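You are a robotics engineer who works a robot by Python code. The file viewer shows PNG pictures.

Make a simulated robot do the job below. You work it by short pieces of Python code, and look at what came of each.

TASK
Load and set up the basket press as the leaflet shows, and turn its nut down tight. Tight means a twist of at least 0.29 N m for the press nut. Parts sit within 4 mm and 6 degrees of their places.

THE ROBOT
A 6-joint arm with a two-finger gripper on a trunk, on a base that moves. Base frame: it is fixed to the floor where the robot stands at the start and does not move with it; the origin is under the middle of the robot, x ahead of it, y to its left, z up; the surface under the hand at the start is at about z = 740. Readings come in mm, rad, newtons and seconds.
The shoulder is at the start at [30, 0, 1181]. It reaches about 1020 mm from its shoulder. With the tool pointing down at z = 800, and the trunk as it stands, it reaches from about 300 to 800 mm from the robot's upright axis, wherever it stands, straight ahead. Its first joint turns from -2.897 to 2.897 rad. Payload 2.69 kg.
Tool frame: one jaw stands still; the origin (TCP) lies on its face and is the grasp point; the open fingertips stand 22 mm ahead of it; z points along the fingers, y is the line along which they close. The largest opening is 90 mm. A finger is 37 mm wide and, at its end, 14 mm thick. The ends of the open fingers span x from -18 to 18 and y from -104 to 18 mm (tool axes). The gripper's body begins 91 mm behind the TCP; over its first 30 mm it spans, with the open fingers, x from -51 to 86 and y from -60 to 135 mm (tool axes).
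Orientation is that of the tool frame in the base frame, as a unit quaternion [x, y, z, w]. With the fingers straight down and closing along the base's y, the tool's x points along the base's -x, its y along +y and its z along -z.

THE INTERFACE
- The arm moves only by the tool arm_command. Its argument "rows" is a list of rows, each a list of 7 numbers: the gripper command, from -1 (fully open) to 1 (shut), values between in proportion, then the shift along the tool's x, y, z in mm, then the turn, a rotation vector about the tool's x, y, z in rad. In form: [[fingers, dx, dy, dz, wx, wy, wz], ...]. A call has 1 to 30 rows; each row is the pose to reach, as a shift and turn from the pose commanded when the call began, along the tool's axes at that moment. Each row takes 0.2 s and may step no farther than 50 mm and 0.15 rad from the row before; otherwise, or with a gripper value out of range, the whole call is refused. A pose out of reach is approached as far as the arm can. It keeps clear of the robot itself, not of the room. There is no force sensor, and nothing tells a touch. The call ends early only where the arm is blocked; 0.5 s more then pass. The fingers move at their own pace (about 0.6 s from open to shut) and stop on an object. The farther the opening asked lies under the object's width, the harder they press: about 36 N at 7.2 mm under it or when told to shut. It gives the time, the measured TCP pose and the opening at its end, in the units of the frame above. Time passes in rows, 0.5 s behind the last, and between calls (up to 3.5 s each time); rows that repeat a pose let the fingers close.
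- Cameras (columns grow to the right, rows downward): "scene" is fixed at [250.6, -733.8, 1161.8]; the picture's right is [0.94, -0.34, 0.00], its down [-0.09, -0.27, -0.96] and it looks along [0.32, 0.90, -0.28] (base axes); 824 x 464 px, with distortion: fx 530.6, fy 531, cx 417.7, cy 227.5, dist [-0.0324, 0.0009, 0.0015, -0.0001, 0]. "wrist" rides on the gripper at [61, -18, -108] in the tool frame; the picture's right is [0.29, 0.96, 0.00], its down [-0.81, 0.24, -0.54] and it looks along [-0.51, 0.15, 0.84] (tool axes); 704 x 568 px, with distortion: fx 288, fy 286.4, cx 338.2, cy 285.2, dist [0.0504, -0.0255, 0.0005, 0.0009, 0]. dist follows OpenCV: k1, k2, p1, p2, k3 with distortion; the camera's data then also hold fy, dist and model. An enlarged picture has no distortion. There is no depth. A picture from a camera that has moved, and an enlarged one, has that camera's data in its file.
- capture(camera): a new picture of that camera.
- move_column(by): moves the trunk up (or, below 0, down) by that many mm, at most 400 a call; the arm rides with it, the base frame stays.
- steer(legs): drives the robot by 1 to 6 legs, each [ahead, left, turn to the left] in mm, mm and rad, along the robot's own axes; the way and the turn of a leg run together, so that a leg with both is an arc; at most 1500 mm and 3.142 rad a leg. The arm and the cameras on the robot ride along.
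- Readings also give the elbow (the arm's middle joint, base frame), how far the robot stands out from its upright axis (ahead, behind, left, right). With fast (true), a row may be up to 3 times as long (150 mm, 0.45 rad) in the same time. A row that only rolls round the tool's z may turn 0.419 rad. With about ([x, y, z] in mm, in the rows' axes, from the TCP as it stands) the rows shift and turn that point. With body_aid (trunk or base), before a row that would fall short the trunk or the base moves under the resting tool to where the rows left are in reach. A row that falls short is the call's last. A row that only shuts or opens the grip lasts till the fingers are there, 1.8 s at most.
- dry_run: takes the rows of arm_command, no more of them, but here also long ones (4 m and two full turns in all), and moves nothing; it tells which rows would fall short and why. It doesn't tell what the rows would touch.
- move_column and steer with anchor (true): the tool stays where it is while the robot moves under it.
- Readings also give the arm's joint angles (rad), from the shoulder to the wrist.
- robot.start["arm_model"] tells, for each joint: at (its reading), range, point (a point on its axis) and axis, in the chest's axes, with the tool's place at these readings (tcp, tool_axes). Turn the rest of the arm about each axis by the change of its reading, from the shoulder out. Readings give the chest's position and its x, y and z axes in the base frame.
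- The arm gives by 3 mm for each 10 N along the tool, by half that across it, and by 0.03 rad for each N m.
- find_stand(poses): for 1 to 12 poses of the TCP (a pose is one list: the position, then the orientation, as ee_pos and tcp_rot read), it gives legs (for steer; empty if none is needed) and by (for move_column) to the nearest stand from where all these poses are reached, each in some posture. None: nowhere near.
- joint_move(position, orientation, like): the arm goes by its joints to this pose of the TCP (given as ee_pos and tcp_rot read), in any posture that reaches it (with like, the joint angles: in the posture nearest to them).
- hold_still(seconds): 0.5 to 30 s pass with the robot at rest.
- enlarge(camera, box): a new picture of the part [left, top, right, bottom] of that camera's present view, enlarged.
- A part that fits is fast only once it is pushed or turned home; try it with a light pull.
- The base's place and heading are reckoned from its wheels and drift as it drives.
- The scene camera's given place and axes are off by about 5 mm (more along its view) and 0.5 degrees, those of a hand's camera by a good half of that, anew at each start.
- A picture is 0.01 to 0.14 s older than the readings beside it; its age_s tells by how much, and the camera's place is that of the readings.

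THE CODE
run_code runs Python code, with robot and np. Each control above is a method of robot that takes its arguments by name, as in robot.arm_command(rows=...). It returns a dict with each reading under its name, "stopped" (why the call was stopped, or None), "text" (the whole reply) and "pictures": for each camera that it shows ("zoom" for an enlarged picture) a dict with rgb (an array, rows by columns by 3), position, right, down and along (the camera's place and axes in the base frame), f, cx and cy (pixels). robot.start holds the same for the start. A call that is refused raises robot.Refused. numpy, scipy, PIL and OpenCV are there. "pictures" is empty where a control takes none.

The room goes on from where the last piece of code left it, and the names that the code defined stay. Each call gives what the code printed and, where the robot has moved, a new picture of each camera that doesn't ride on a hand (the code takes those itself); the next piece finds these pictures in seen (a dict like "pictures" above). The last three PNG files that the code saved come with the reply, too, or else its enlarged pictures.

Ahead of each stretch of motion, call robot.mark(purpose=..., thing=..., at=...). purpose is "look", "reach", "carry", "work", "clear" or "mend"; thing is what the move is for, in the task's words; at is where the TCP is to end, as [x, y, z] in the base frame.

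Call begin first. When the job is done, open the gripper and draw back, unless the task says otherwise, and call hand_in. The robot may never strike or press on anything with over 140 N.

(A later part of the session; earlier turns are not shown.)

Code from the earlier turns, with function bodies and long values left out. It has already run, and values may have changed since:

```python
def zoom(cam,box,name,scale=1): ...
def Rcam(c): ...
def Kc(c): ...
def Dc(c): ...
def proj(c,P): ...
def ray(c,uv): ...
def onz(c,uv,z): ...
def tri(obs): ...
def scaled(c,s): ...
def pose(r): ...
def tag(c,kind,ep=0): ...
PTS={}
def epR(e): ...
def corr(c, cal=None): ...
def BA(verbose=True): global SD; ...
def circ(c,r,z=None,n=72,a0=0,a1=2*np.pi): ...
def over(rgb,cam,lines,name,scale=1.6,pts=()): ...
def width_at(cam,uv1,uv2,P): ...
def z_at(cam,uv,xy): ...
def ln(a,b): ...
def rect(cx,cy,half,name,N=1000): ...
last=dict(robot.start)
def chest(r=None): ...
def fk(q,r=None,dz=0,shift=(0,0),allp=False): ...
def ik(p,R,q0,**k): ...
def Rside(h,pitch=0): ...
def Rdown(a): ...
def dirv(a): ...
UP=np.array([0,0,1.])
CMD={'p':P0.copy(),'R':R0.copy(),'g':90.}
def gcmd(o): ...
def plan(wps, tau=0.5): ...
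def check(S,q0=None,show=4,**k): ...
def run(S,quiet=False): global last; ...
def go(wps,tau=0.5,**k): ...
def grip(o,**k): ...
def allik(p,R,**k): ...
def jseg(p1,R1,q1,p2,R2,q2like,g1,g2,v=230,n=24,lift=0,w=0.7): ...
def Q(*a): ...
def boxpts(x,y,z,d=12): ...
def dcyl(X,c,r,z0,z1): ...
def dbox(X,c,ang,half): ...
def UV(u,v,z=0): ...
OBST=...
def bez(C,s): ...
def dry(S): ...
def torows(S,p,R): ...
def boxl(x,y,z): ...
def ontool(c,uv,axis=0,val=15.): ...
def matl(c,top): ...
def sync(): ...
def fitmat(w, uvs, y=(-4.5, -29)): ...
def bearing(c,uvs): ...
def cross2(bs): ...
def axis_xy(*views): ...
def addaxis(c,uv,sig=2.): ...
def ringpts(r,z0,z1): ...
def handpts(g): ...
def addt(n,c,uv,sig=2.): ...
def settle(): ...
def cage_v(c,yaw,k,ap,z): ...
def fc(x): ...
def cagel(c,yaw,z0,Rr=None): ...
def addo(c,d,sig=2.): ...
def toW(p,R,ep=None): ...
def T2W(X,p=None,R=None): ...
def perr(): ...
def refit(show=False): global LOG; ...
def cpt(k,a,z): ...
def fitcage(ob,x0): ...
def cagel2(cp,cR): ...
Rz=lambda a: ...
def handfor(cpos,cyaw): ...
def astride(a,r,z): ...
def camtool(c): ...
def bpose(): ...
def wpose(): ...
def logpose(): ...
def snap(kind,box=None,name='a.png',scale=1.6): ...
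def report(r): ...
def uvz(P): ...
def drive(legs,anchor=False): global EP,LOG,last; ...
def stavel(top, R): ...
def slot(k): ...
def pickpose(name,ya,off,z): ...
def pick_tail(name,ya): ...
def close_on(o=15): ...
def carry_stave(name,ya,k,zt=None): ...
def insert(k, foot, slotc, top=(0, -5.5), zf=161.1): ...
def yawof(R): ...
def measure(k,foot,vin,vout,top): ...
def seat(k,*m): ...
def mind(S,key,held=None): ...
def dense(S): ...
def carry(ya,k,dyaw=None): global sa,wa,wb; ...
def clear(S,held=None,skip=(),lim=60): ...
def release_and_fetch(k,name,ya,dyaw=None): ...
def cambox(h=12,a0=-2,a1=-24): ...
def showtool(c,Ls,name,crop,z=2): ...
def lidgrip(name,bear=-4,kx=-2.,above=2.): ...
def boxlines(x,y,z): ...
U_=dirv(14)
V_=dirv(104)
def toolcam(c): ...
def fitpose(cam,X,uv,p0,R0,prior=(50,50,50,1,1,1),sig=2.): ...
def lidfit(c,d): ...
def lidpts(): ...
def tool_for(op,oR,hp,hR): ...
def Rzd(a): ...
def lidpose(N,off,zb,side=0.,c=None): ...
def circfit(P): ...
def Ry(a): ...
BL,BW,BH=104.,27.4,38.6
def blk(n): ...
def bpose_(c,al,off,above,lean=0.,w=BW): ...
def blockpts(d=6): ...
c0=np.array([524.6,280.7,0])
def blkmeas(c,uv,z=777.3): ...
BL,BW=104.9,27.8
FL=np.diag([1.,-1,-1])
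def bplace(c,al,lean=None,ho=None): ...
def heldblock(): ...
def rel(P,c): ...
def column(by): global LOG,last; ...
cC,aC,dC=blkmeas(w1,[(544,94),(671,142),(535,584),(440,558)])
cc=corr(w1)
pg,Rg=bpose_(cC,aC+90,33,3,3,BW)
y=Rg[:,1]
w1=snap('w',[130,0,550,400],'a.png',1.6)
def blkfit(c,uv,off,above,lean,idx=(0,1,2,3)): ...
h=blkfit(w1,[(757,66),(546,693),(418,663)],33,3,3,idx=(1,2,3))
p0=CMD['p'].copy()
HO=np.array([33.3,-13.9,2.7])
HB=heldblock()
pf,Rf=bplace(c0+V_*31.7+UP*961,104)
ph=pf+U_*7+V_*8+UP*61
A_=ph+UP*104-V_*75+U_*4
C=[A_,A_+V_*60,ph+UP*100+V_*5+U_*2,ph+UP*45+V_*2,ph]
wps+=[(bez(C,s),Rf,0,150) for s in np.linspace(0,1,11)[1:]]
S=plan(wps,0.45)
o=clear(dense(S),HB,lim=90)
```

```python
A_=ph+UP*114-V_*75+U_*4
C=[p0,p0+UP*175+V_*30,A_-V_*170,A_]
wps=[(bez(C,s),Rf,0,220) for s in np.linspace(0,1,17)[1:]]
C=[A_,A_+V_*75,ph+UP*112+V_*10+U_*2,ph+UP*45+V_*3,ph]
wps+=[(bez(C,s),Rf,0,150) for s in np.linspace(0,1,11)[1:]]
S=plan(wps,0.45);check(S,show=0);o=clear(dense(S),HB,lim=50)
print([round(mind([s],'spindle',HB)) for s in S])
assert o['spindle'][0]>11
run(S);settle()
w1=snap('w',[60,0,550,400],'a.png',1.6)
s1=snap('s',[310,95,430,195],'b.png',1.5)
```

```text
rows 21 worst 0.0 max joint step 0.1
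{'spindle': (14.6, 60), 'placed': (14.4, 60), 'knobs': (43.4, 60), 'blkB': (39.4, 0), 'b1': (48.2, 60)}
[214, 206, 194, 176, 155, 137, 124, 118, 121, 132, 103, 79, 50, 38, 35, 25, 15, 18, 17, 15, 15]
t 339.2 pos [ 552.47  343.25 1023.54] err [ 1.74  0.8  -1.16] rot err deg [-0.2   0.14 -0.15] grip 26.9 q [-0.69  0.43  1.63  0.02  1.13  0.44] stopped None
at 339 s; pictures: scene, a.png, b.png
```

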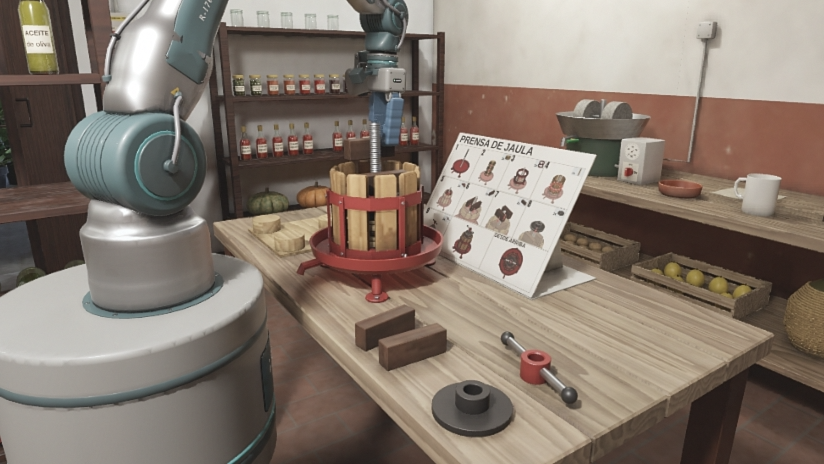

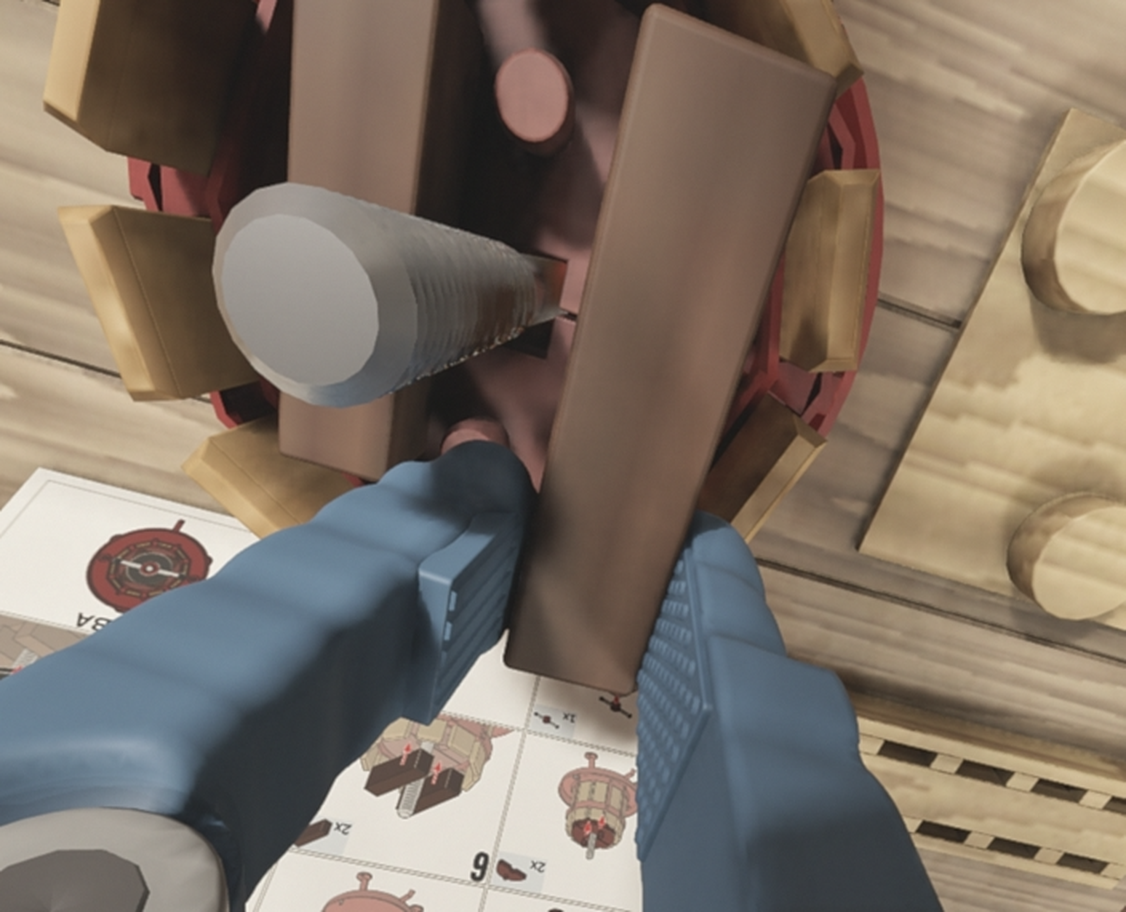

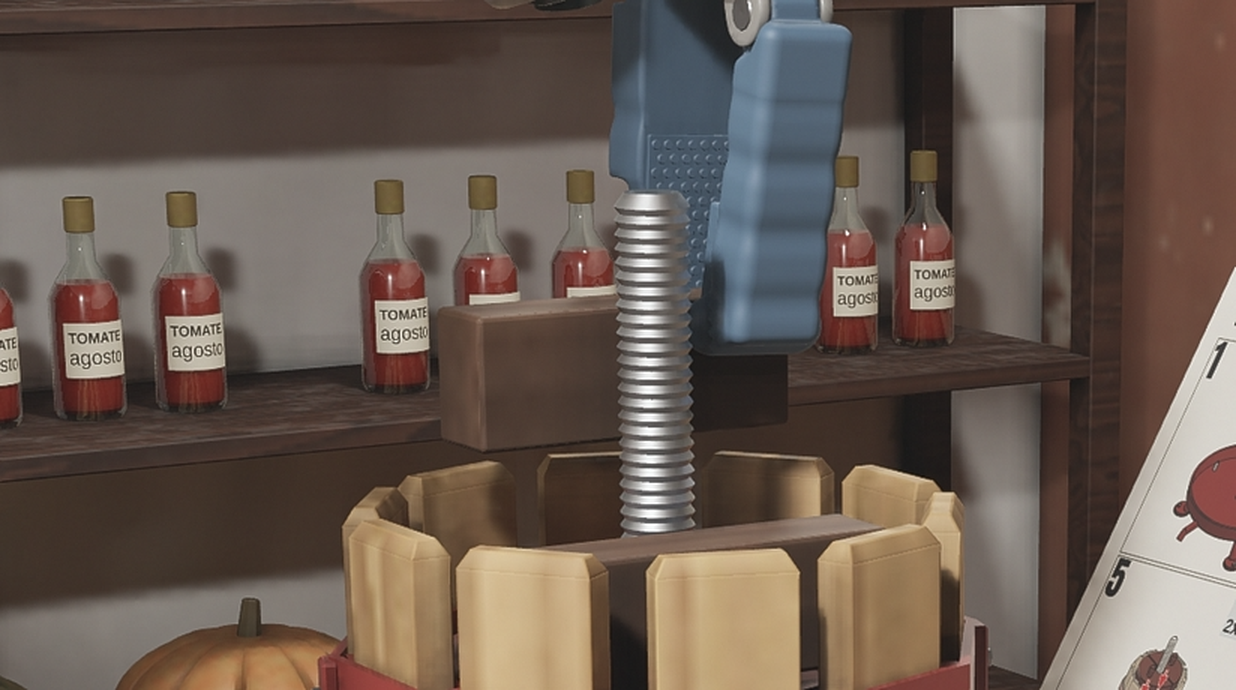

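```python
cc=corr(w1)
c_,r_=circfit(onz(cc,[(222,275),(379,320),(280,214),(322,385),(240,230),(352,250),(248,345),(365,364)],1058.6));print('spindle',c_,r_,perr())
print('knob',rel(onz(cc,[(531,95)],944.7),c_),'notch',rel(onz(cc,[(568,260),(547,358)],922.3),c_),'b1',rel(onz(cc,[(279,452),(386,484),(436,3),(293,3)],960.5),c_))
h=blkfit(w1,[(653,0),(841,78),(632,697),(503,664)],33.3,2.7,3)
P_,R_=wpose();Xs=P_+((HO+np.array([(BL/2,BW/2,0),(BL/2,BW/2,-BH),(-BL/2,BW/2,-BH),(BL/2,-BW/2,0)])@FL.T)@Ry(3))@R_.T
print(proj(corr(s1),Xs).round(0),Xs[:,2])
```

```text
spindle [524.14 281.09] 7.938789105128542 [ 0.51  0.31 -0.17]
knob [(-41.2, 0.1)] notch [(-12.1, 13.5), (14.3, 13.3)] b1 [(51.7, -45.7), (52.4, -18.1), (-47.2, -18.1), (-39.1, -45.2)]
res px [[-3.4, -0.2], [2.5, 1.3], [0.5, -2.1], [-0.2, -0.2]] d [ 0.18  0.27 -0.18] [-0.   -0.04 -0.16]
in upright hand frame [ 33.47 -13.63   2.51]
[[476. 323.]
 [481. 456.]
 [789. 426.]
 [434. 312.]] [1021.2   982.6   982.26 1021.12]
at 339 s; pictures: none, as the robot has not moved
```

```python
HO=np.array([33.4,-13.7,2.6]);cs_=np.array([523.8,280.8,0])
pf,Rf=bplace(cs_+V_*31.9+UP*960.4,104.1)
for g in(27,31,32): print(g,[round(mind([(pf,Rf,g)],k),1) for k in('b1','placed','knobs')])
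S=plan([(pf+UP*57,Rf,0,40),(pf+UP*12,Rf,0,65),(pf,Rf,0,22)],0.35)
run(S)
w1=snap('w',[60,0,550,400],'a.png',1.6)
s1=snap('s',[310,95,430,195],'b.png',1.5)
```

```text
27 [np.float64(3.6), np.float64(0.4), np.float64(1.0)]
31 [np.float64(0.2), np.float64(0.4), np.float64(1.1)]
32 [np.float64(-0.6), np.float64(0.4), np.float64(1.1)]
t 341.4 pos [545.07 331.99 964.49] err [-0.06 -1.19  1.49] rot err deg [-0.24  0.03 -0.29] grip 26.9 q [-0.69  0.46  1.75  0.02  0.98  0.43] stopped None
at 341 s; pictures: scene, a.png, b.png
```

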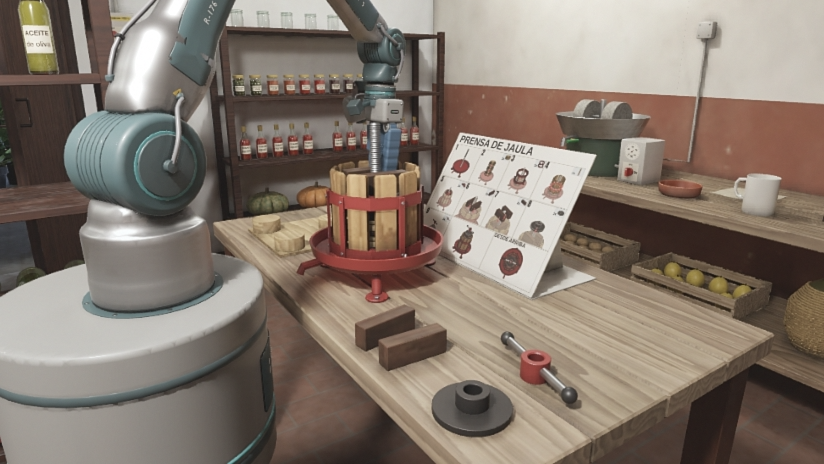

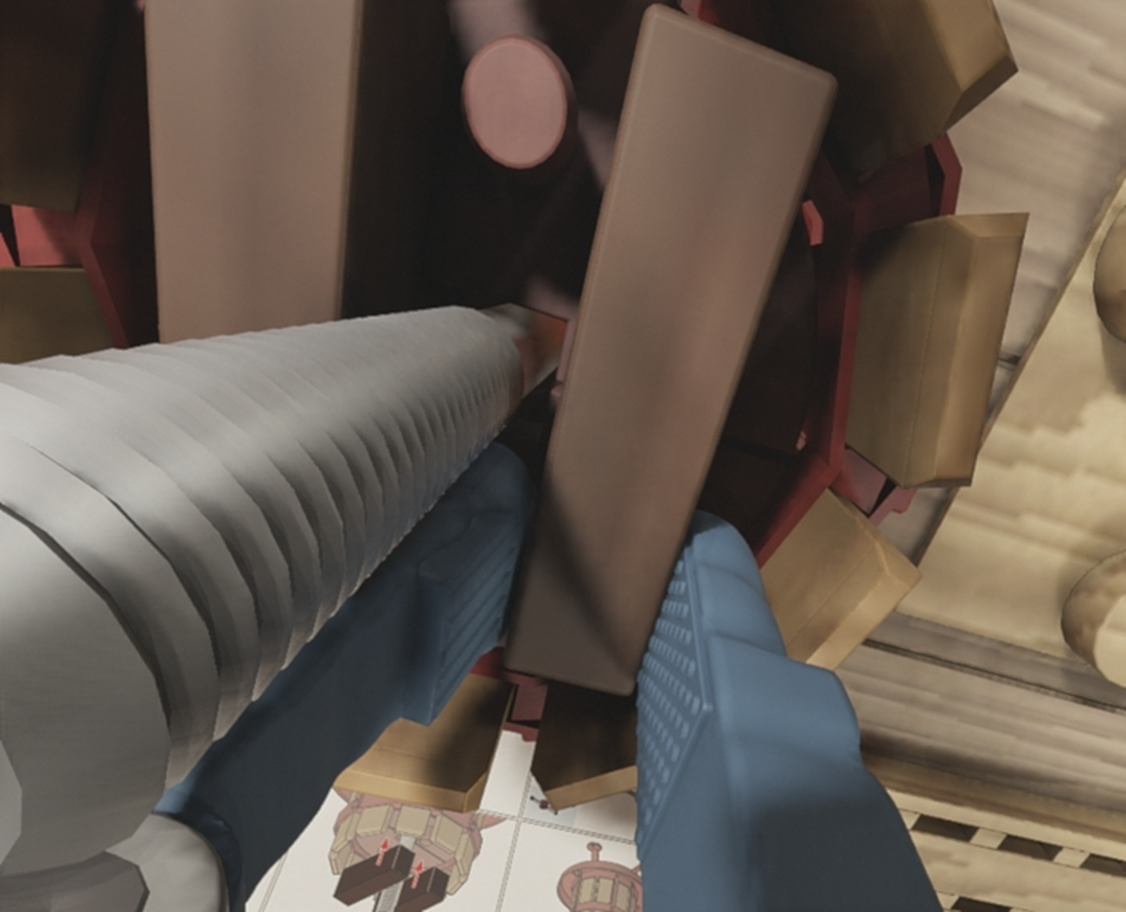

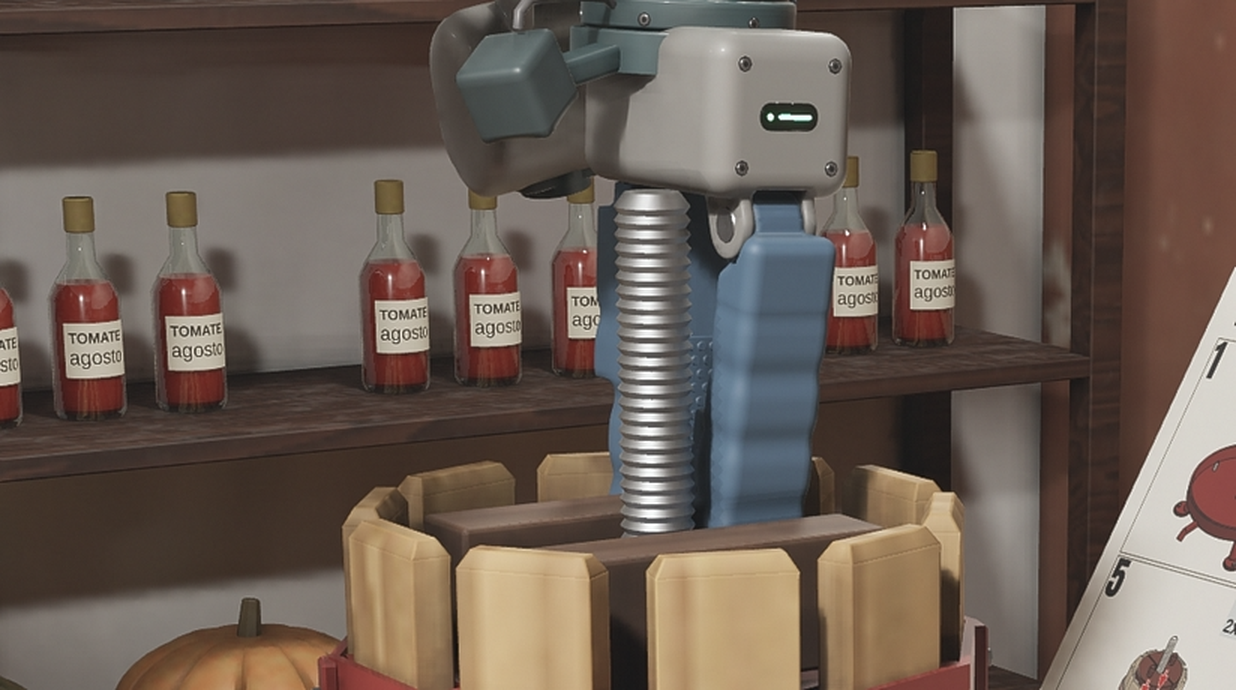

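```python
p0=CMD['p'].copy();y=CMD['R'][:,1]
robot.mark(purpose='clear',thing='block',at=[float(x) for x in p0+UP*55])
grip(30.5)
w2=snap('w',[60,0,550,400],'a.png',1.6)
go([(p0+y*1.5+UP*4,None,30.5,20),(p0+y*1.5+UP*32+U_*1,None,30.5,80),(p0+y*0+UP*52+U_*10,None,30.5,120)],0.3); settle()
w1=snap('w',[60,0,550,400],'b.png',1.6)
```

```text
t 342.1 pos [544.69 333.8  963.51] err [-0.45  0.62  0.51] rot err deg [-0.46 -0.1  -0.31] grip 30.9 q [-0.69  0.47  1.75  0.02  0.98  0.44] stopped None
t 343.6 pos [ 553.95  335.64 1015.26] err [-0.89  0.04  0.26] rot err deg [-0.23  0.1  -0.19] grip 30.9 q [-0.68  0.43  1.66  0.02  1.11  0.43] stopped None
at 344 s; pictures: scene, a.png, b.png
```

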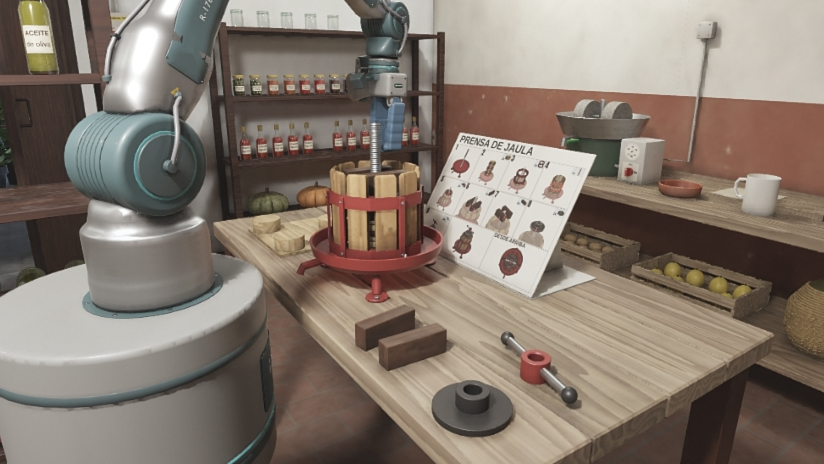

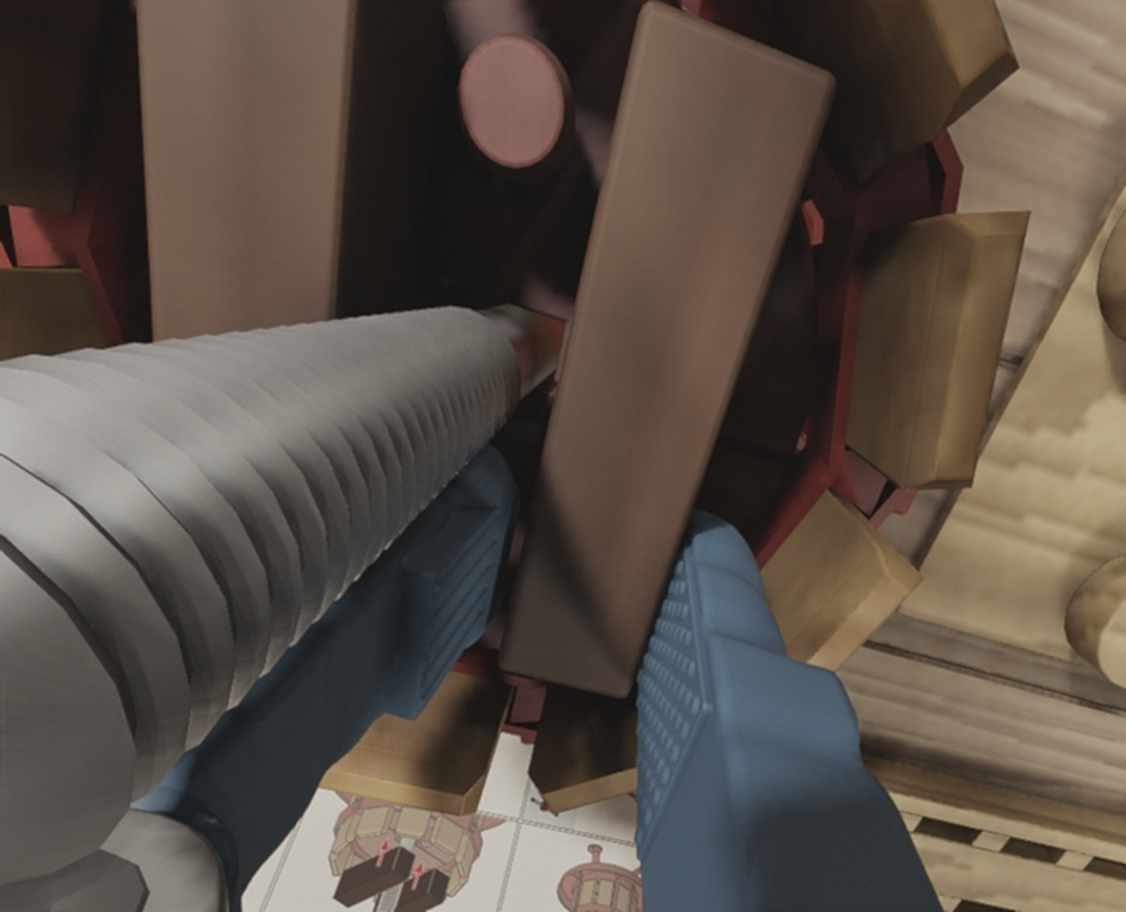

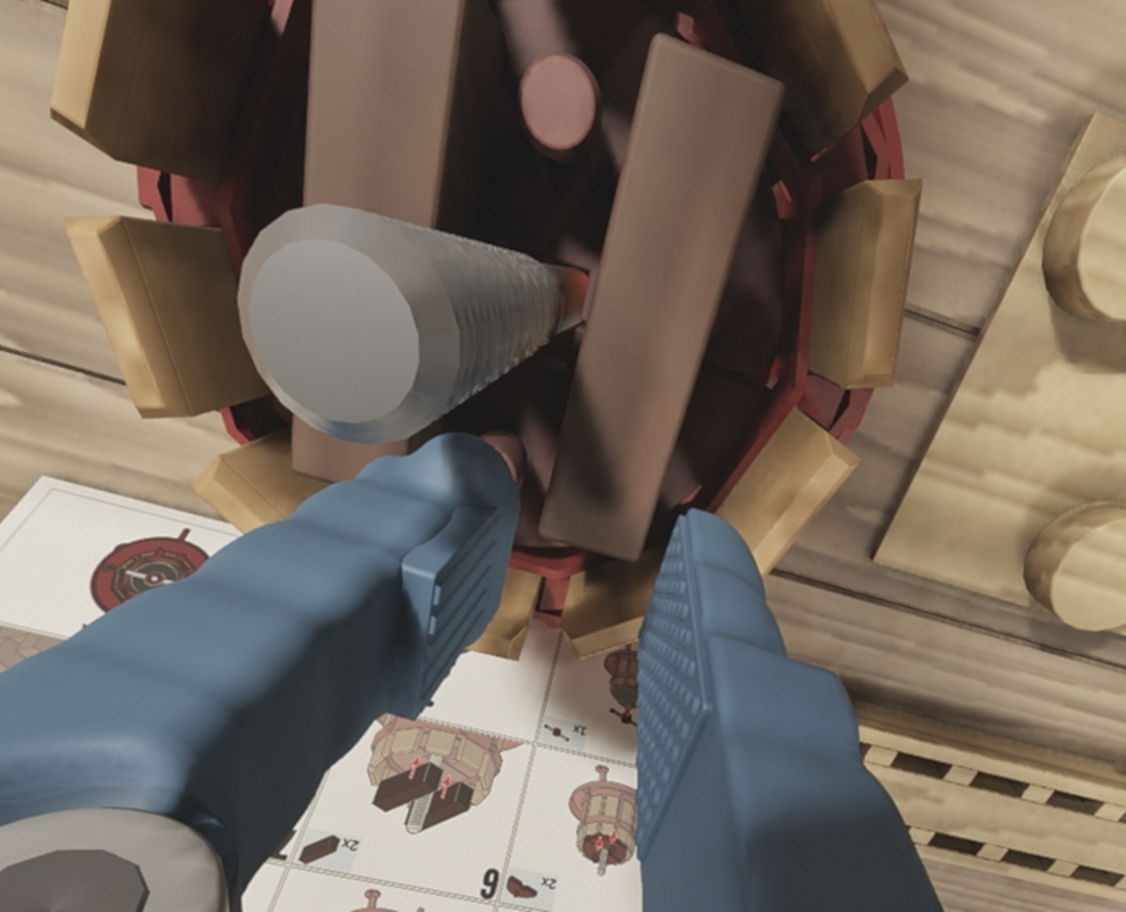

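```python
cc=corr(w1)
c_,r_=circfit(onz(cc,[(248,303),(419,352),(310,239),(357,422),(268,255),(390,275),(276,380),(403,400)],1058.6));print('spindle',c_,r_,perr())
print('b2',rel(onz(cc,[(655,31),(785,84),(638,563),(538,535)],960.5),c_),'b1',rel(onz(cc,[(291,471),(312,3),(465,3),(437,222)],960.5),c_),'knob',rel(onz(cc,[(557,102)],944.7),c_))
OBST['b2']=lambda X:dbox(X,c0+V_*31.5+UP*941.7,14,[52.5,14,19.3])
cB=np.array([484.5,-65.8,777.8]);aB=12.3
pg,Rg=bpose_(cB,aB+90,34,-6,0,BW)
p0=CMD['p'].copy();a0=yawof(CMD['R'])%360;a1=aB+90;hv=pg+Rg[:,1]*4+UP*62
C=[p0,p0+U_*45-V_*25+UP*8,p0+U_*25-V_*230+UP*25,hv+UP*140+V_*10,hv]
wps=[(bez(C,s),Rdown(a0+(a1-a0)*s)@Ry(3*(1-s)),31+(42-31)*s,230,0.72) for s in np.linspace(0,1,25)[1:]]
S=plan(wps,0.5);check(S,show=0);o=clear(dense(S),lim=60);print([round(mind([s],'spindle')) for s in S],[round(mind([s],'placed')) for s in S])
assert o['spindle'][0]>9 and o['placed'][0]>15
robot.mark(purpose='reach',thing='block',at=[float(x) for x in pg])
run(S);settle()
w1=snap('w',[130,0,550,400],'a.png',1.6)
print({n+str(i):proj(corr(w1),PTS[n+str(i)])[0].round(0).tolist() for n in 'AB' for i in(1,2,3,4)})
```

```text
spindle [524.64 280.08] 7.970384890829841 [-0.71 -0.01  0.29]
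b2 [(-54.3, 18.3), (-54.2, 45.4), (51.5, 45.9), (51.3, 17.9)] b1 [(52.3, -45.7), (-39.4, -44.8), (-47.7, -17.3), (-11.4, -17.6)] knob [(-40.9, 0.4)]
rows 14 worst 0.0 max joint step 0.12
{'spindle': (17.4, 0), 'placed': (24.3, 12), 'knobs': (53.7, 4), 'blkB': (34.2, 39), 'blkA': (48.0, 39), 'b1': (36.1, 9), 'b2': (32.9, 0)}
[17, 27, 30, 44, 37, 29, 32, 61, 92, 118, 140, 155, 162, 163] [24, 27, 29, 27, 24, 39, 66, 91, 72, 60, 62, 76, 83, 85]
t 347.8 pos [514.13 -40.86 832.7 ] err [ 0.23  0.21 -1.1 ] rot err deg [ 0.09 -0.13  0.19] grip 41.6 q [ 0.09  0.41  2.35  0.01  0.37 -0.31] stopped None
{'A1': [997.0, 186.0], 'A2': [865.0, 168.0], 'A3': [739.0, 612.0], 'A4': [829.0, 620.0], 'B1': [678.0, 100.0], 'B2': [545.0, 52.0], 'B3': [438.0, 542.0], 'B4': [533.0, 567.0]}
at 348 s; pictures: scene, a.png
```

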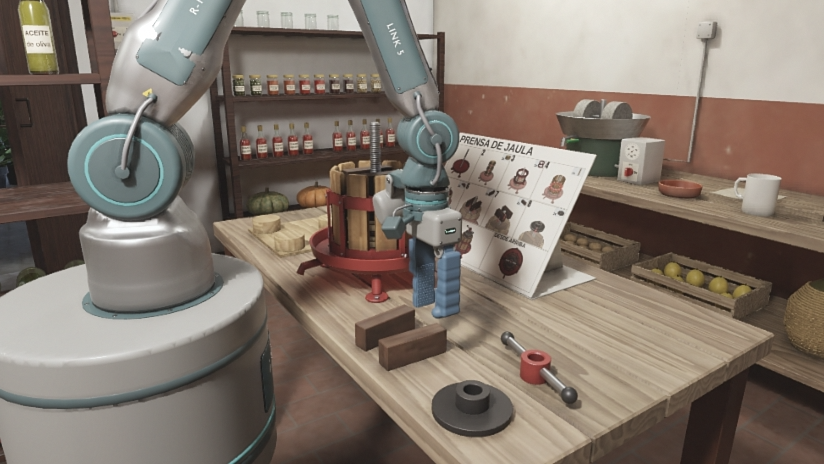

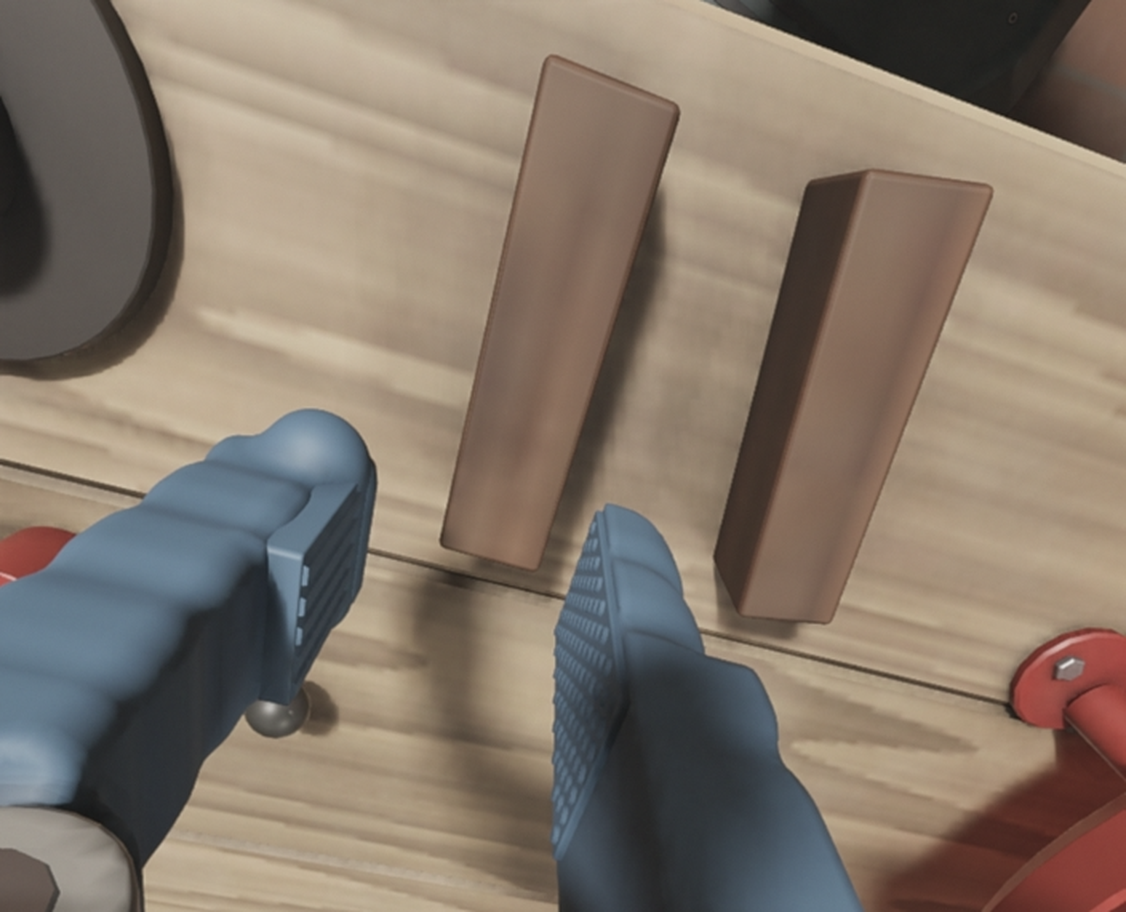

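```python
cB,aB,dB=blkmeas(w1,[(546,53),(682,104),(537,571),(439,544)])
cA,aA,dA=blkmeas(w1,[(867,168),(996,185),(831,624),(740,615)])
pg,Rg=bpose_(cB,aB+90,34,-6,0,BW);y=Rg[:,1]
go([(pg+y*3+UP*28,Rg,41,120),(pg+y*2,Rg,38,70),(pg+y*0.1,Rg,34,12)],0.3)
grip(0); assert 25<last['grip_width']<29
w1=snap('w',[130,0,550,400],'a.png',1.6)
OBST.pop('blkB');LEAN=0;HO=np.array([34,-13.8,-6.]);HB=heldblock()
pf,Rf=bplace(c0-U_*31.7+UP*999.4,194)
ph=pf-U_*8+V_*6+UP*21
p0=CMD['p'].copy();a0=yawof(CMD['R'])%360
wps=[(p0+UP*10,None,0,50),(p0+UP*50,None,0,140)];p1=p0+UP*50
C=[p1,p1+UP*160,ph-V_*190-U_*45+UP*40,ph+V_*25-U_*75+UP*8,ph+V_*8-U_*22,ph]
wps+=[(bez(C,s),Rdown(a0+(194-a0)*np.clip((s-.03)/.6,0,1)),0,190,0.72) for s in np.linspace(0,1,31)[1:]]
S=plan(wps,0.45);check(S,show=3);o=clear(dense(S),HB,lim=70)
print([round(mind([s],'placed',HB)) for s in S]);print([round(mind([s],'spindle',HB)) for s in S]);print([round(mind([s],'cage',HB)) for s in S])
```

```text
block [484.73 -65.53 777.3 ] 12.43656659616638 [104.53  27.45]
block [463.3    8.44 777.3 ] 23.375278897312295 [104.92  27.17]
t 350.0 pos [515.52 -44.8  771.8 ] err [ 0.61 -0.26 -0.  ] rot err deg [ 0.1  -0.23  0.  ] grip 33.8 q [ 0.09  0.58  2.34  0.    0.21 -0.32] stopped None
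t 350.6 pos [515.47 -44.68 771.6 ] err [ 0.56 -0.14 -0.2 ] rot err deg [ 0.04 -0.13  0.07] grip 26.9 q [ 0.09  0.58  2.34  0.    0.22 -0.32] stopped None
0 [515. -45. 774.] [ 0.07  0.58  2.32 -0.    0.24 -0.29] err 0.0 elbow [ 389.  -35. 1366.] wrist [ 515.  -45. 1012.]
3 [514. -43. 834.] [ 0.07  0.42  2.33 -0.    0.39 -0.31] err 0.0 elbow [ 335.  -30. 1403.] wrist [ 514.  -43. 1072.]
6 [503.  -8. 927.] [-0.02  0.18  2.31 -0.    0.64 -0.55] err 0.0 elbow [ 247.  -13. 1441.] wrist [ 503.   -8. 1165.]
9 [478.  70. 986.] [-0.25  0.04  2.29 -0.    0.81 -0.73] err 0.0 elbow [ 187.   -1. 1453.] wrist [ 478.   70. 1224.]
12 [ 451.  159. 1014.] [-0.51  0.01  2.23 -0.    0.9  -0.87] err 0.0 elbow [ 173.    7. 1455.] wrist [ 451.  159. 1252.]
15 [ 435.  240. 1022.] [-0.71  0.08  2.13 -0.    0.93 -1.04] err 0.0 elbow [ 187.   31. 1451.] wrist [ 435.  240. 1260.]
18 [ 457.  305. 1015.] [-0.79  0.22  1.97 -0.    0.95 -1.03] err 0.0 elbow [ 224.   74. 1437.] wrist [ 457.  305. 1253.]
19 [ 463.  307. 1014.] [-0.78  0.23  1.95 -0.    0.96 -1.04] err 0.0 elbow [ 227.   77. 1435.] wrist [ 463.  307. 1252.]
rows 20 worst 0.0 max joint step 0.09
{'spindle': (11.4, 53), 'tray': (49.9, 0), 'table': (-0.7, 0), 'robot': (68.0, 29), 'stack': (60.8, 57), 'cage': (52.8, 57), 'placed': (12.8, 57), 'knobs': (38.5, 57), 'blkA': (29.4, 4), 'b1': (20.8, 57), 'b2': (20.8, 57)}
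[88, 88, 88, 87, 81, 72, 75, 88, 99, 99, 81, 56, 30, 17, 19, 20, 19, 16, 13, 13]
[167, 167, 167, 165, 158, 150, 144, 141, 144, 141, 129, 110, 89, 72, 45, 28, 23, 13, 13, 12]
[76, 76, 76, 74, 70, 78, 94, 114, 118, 100, 79, 64, 55, 57, 59, 60, 59, 56, 53, 53]
at 351 s; pictures: scene, a.png
```

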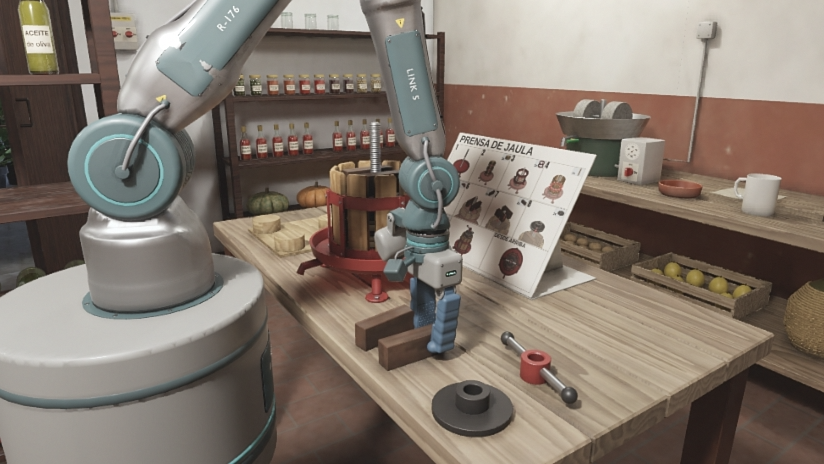

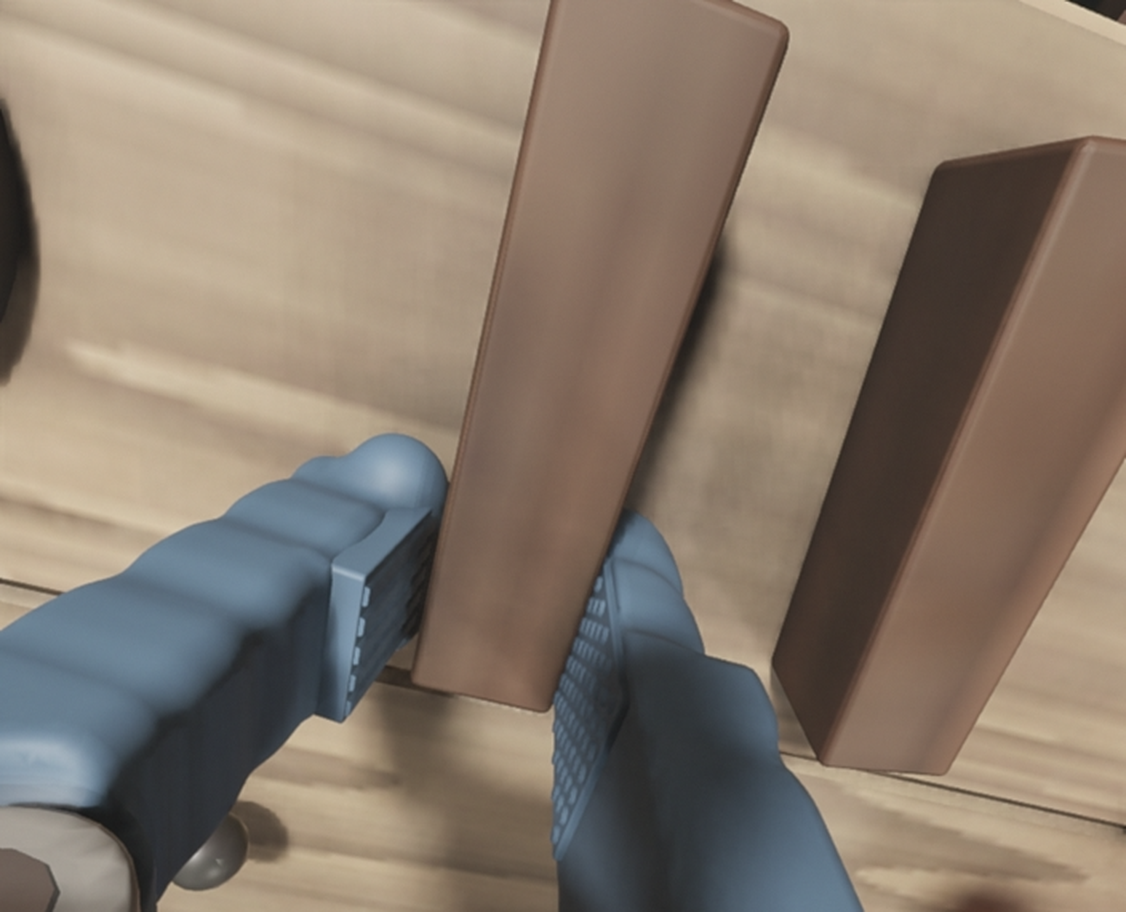

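```python
h=blkfit(w1,[(792,29),(549,715),(409,685)],34,-6,0,idx=(1,2,3))
robot.mark(purpose='carry',thing='block',at=[float(x) for x in pf])
run(S);settle()
w1=snap('w',[60,0,550,400],'a.png',1.6)
s1=snap('s',[310,95,430,195],'b.png',1.5)
```

```text
res px [[-0.4, 0.5], [0.2, -0.2], [0.5, -2.0]] d [ 0.15 -0.16 -1.37] [ 0.   -0.02 -0.6 ]
in upright hand frame [ 34.15 -14.06  -7.37]
t 355.6 pos [ 464.03  306.47 1012.44] err [ 1.02 -0.1  -1.96] rot err deg [ 0.07 -0.11 -0.14] grip 26.9 q [-0.77  0.21  1.98 -0.    0.95 -1.04] stopped None
at 356 s; pictures: scene, a.png, b.png
```

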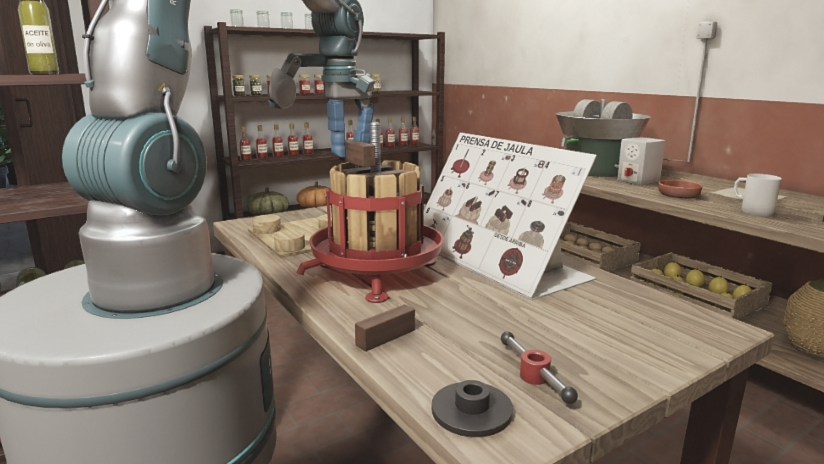

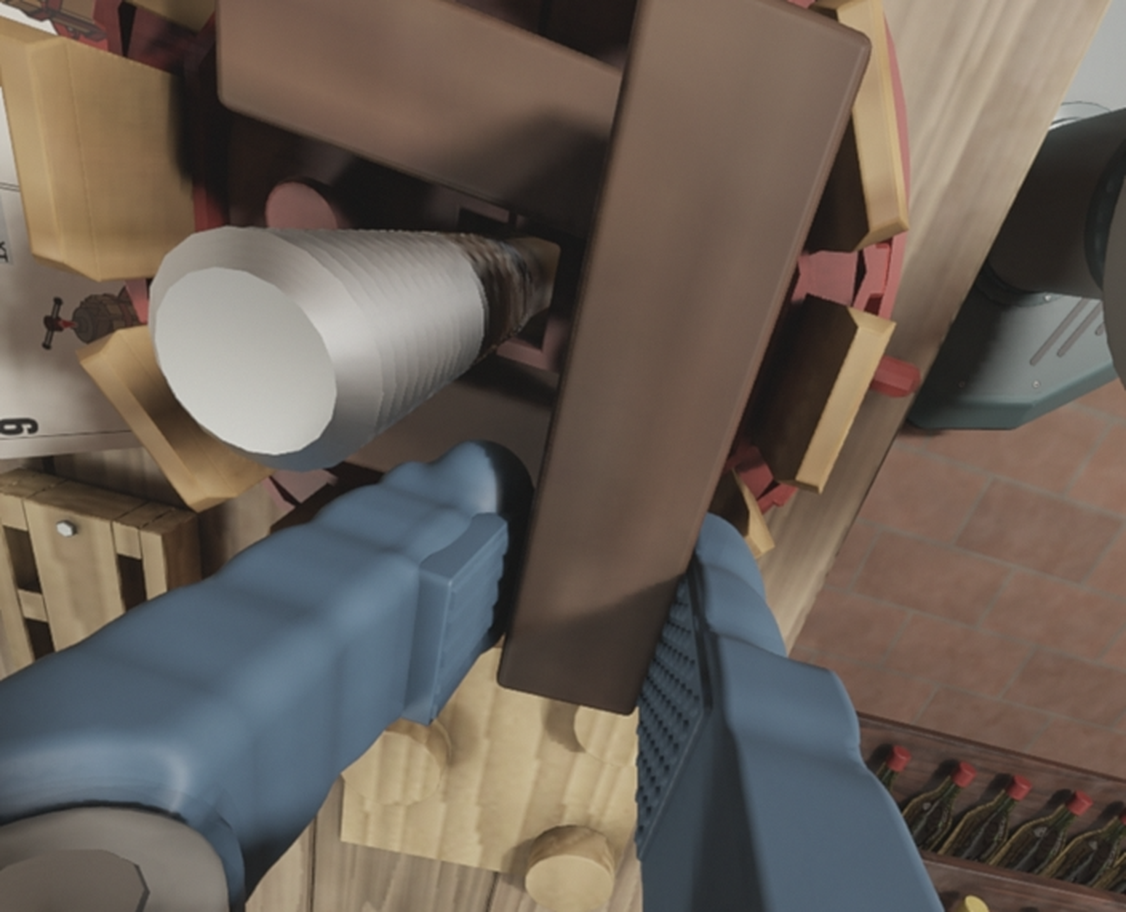

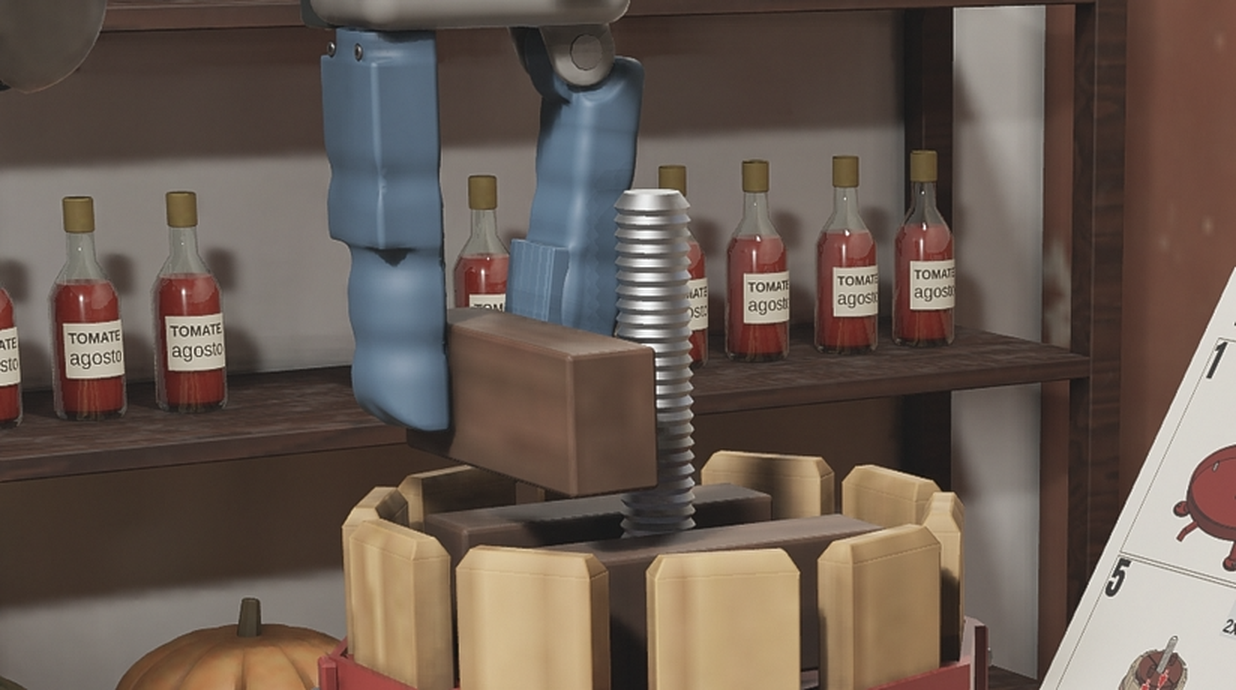

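```python
cc=corr(w1)
c_,r_=circfit(onz(cc,[(156,330),(335,380),(215,267),(277,455),(172,286),(302,308),(185,405),(321,433)],1058.6));print('spindle',c_,r_,perr())
print('b1',rel(onz(cc,[(218,100),(520,210)],960.5),c_))
P_,R_=wpose();HO=np.array([34.1,-13.9,-6.5]);Xs=P_+((HO+np.array([(BL/2,BW/2,0),(BL/2,BW/2,-BH),(BL/2,-BW/2,0),(BL/2,-BW/2,-BH)])@FL.T))@R_.T
print(proj(corr(s1),Xs).round(0),Xs[:,2])
cs_=np.r_[c_-0.6*perr()[:2],0]
assert np.linalg.norm(cs_-c0)<2.5
pf,Rf=bplace(cs_-U_*32.0+UP*999.3,194.3)
print(mind([(pf,Rf,33)],'spindle',heldblock()),mind([(pf,Rf,33)],'placed',heldblock()))
run(plan([(pf+UP*16,Rf,0,40),(pf,Rf,0,25)],0.35))
w1=snap('w',[60,0,550,400],'a.png',1.6)
s1=snap('s',[310,95,430,195],'b.png',1.5)
```

```text
spindle [524.64 279.81] 7.831789460295624 [ 0.75 -0.14 -1.66]
b1 [(53.1, -17.7), (-5.7, -17.0)]
[[658. 356.]
 [661. 495.]
 [568. 364.]
 [572. 505.]] [1018.93  980.33 1018.87  980.27]
4.385595698643591 1.7999999999999545
t 357.2 pos [470.64 301.91 994.79] err [-0.61  0.15  1.99] rot err deg [ 0.02 -0.1   0.11] grip 26.9 q [-0.75  0.24  2.   -0.    0.9  -1.07] stopped None
at 357 s; pictures: scene, a.png, b.png
```

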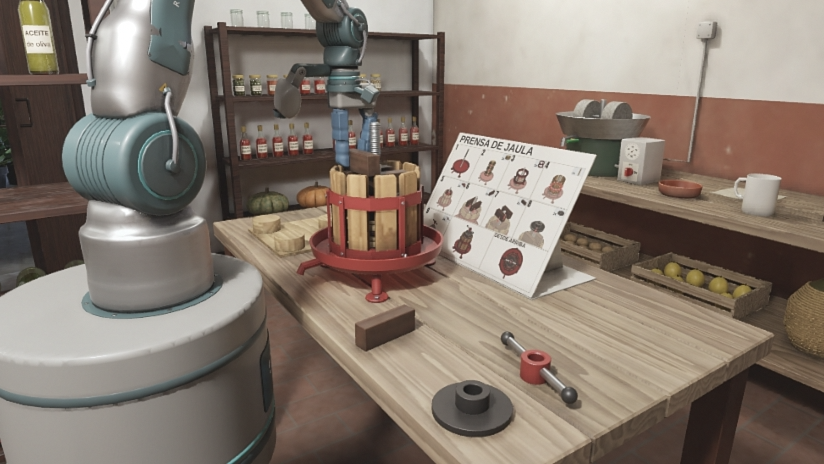

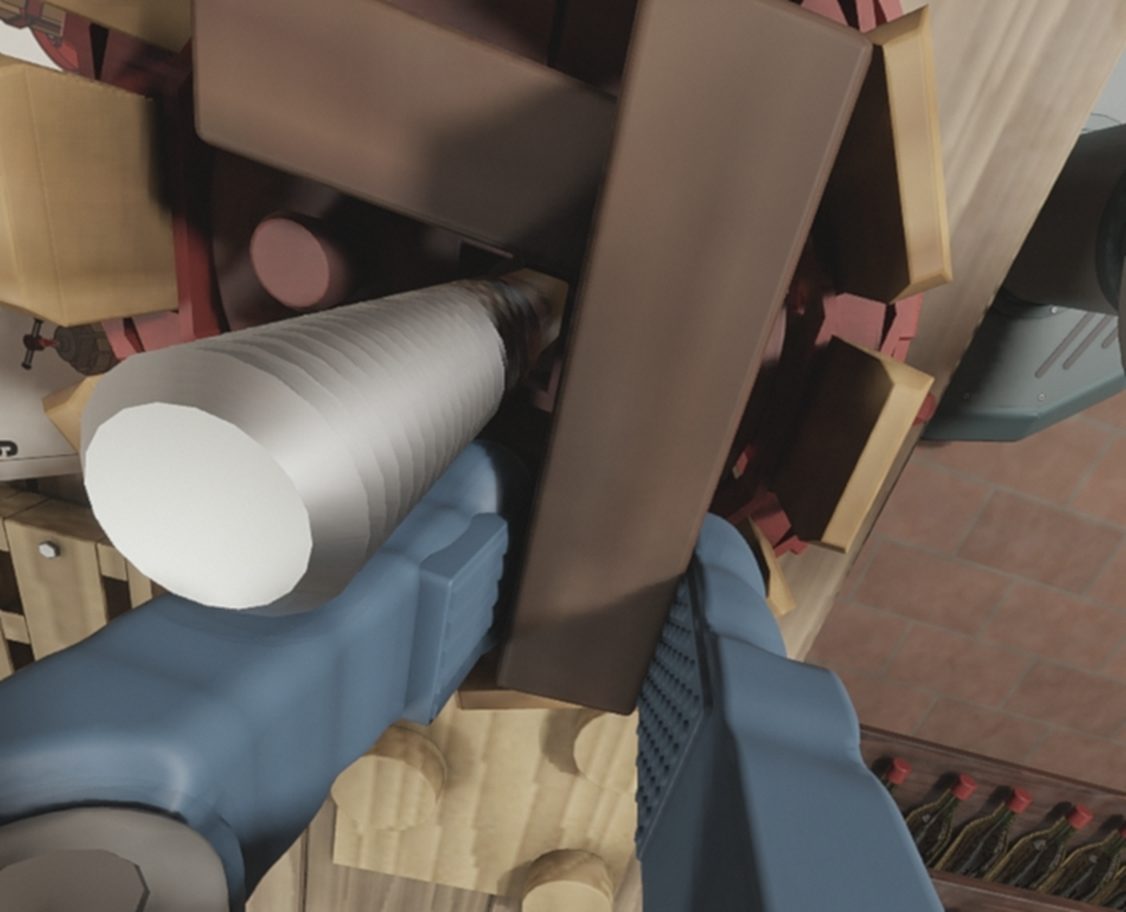

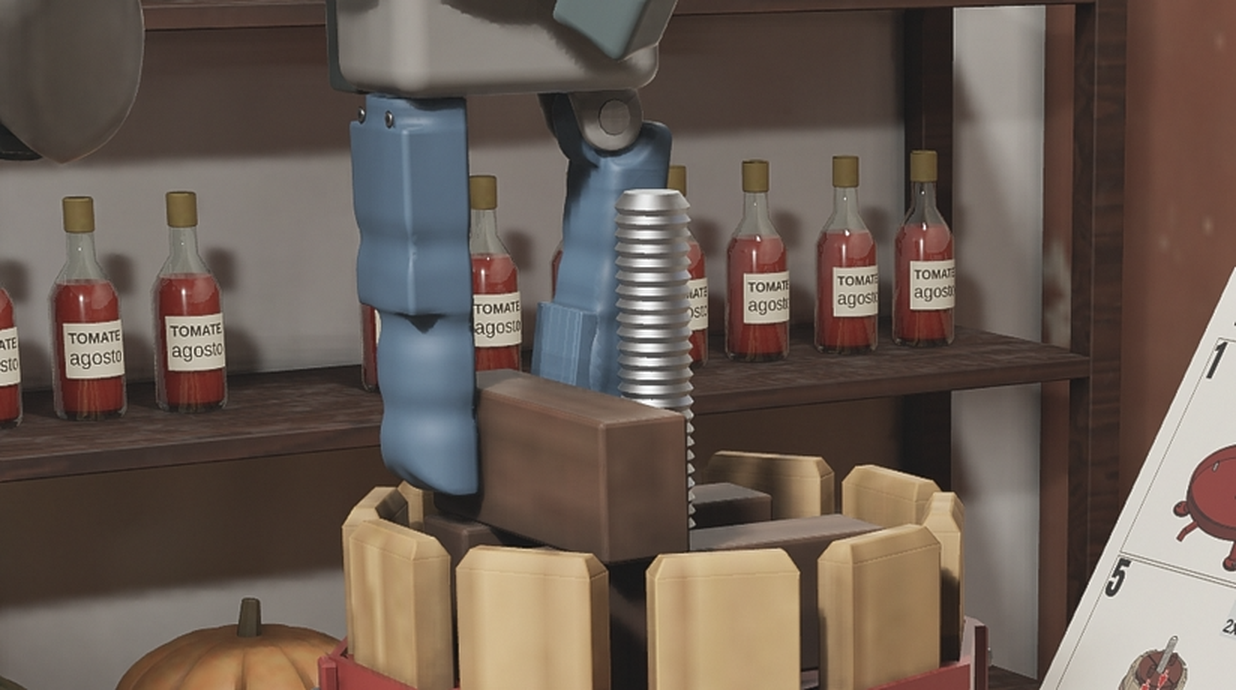

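```python
s2=snap('s',[345,160,405,185],'a.png',1.6)
cc=corr(w1)
c_,r_=circfit(onz(cc,[(85,470),(311,535),(160,403),(245,608),(108,418),(262,448),(125,555),(297,585)],1058.6));print('spindle',c_,r_,perr())
P_,R_=wpose();Xb=P_+((HO+np.array([(BL/2,BW/2,0),(BL/2,BW/2,-BH),(BL/2,-BW/2,0),(BL/2,-BW/2,-BH),(-BL/2,-BW/2,-BH),(-BL/2,BW/2,0)])@FL.T))@R_.T
print(rel(Xb,c_),Xb[:,2]);print(proj(corr(s2),Xb).round(0))
print(proj(corr(s2),[c0+U_*u+V_*v+UP*961 for u,v in((52,-17.7),(52,-45.3),(0,-45.3),(-54,18),(-54,45.6),(-46,18))]).round(0))
```

```text
spindle [524.93 280.62] 7.906187023075249 [-0.61  0.15  1.99]
[(-19.1, -52.6), (-19.1, -52.6), (-46.9, -52.8), (-46.8, -52.8), (-47.6, 52.1), (-19.9, 52.3)] [1001.35  962.75 1001.3   962.7   962.69 1001.34]
[[ 773.    2.]
 [ 781.  442.]
 [ 490.   31.]
 [ 502.  478.]
 [ -45.  290.]
 [ 208. -149.]]
[[1255.  318.]
 [1416.  366.]
 [ 924.  426.]
 [  55.  374.]
 [ -79.  326.]
 [ 134.  364.]]
at 357 s; pictures: a.png
```

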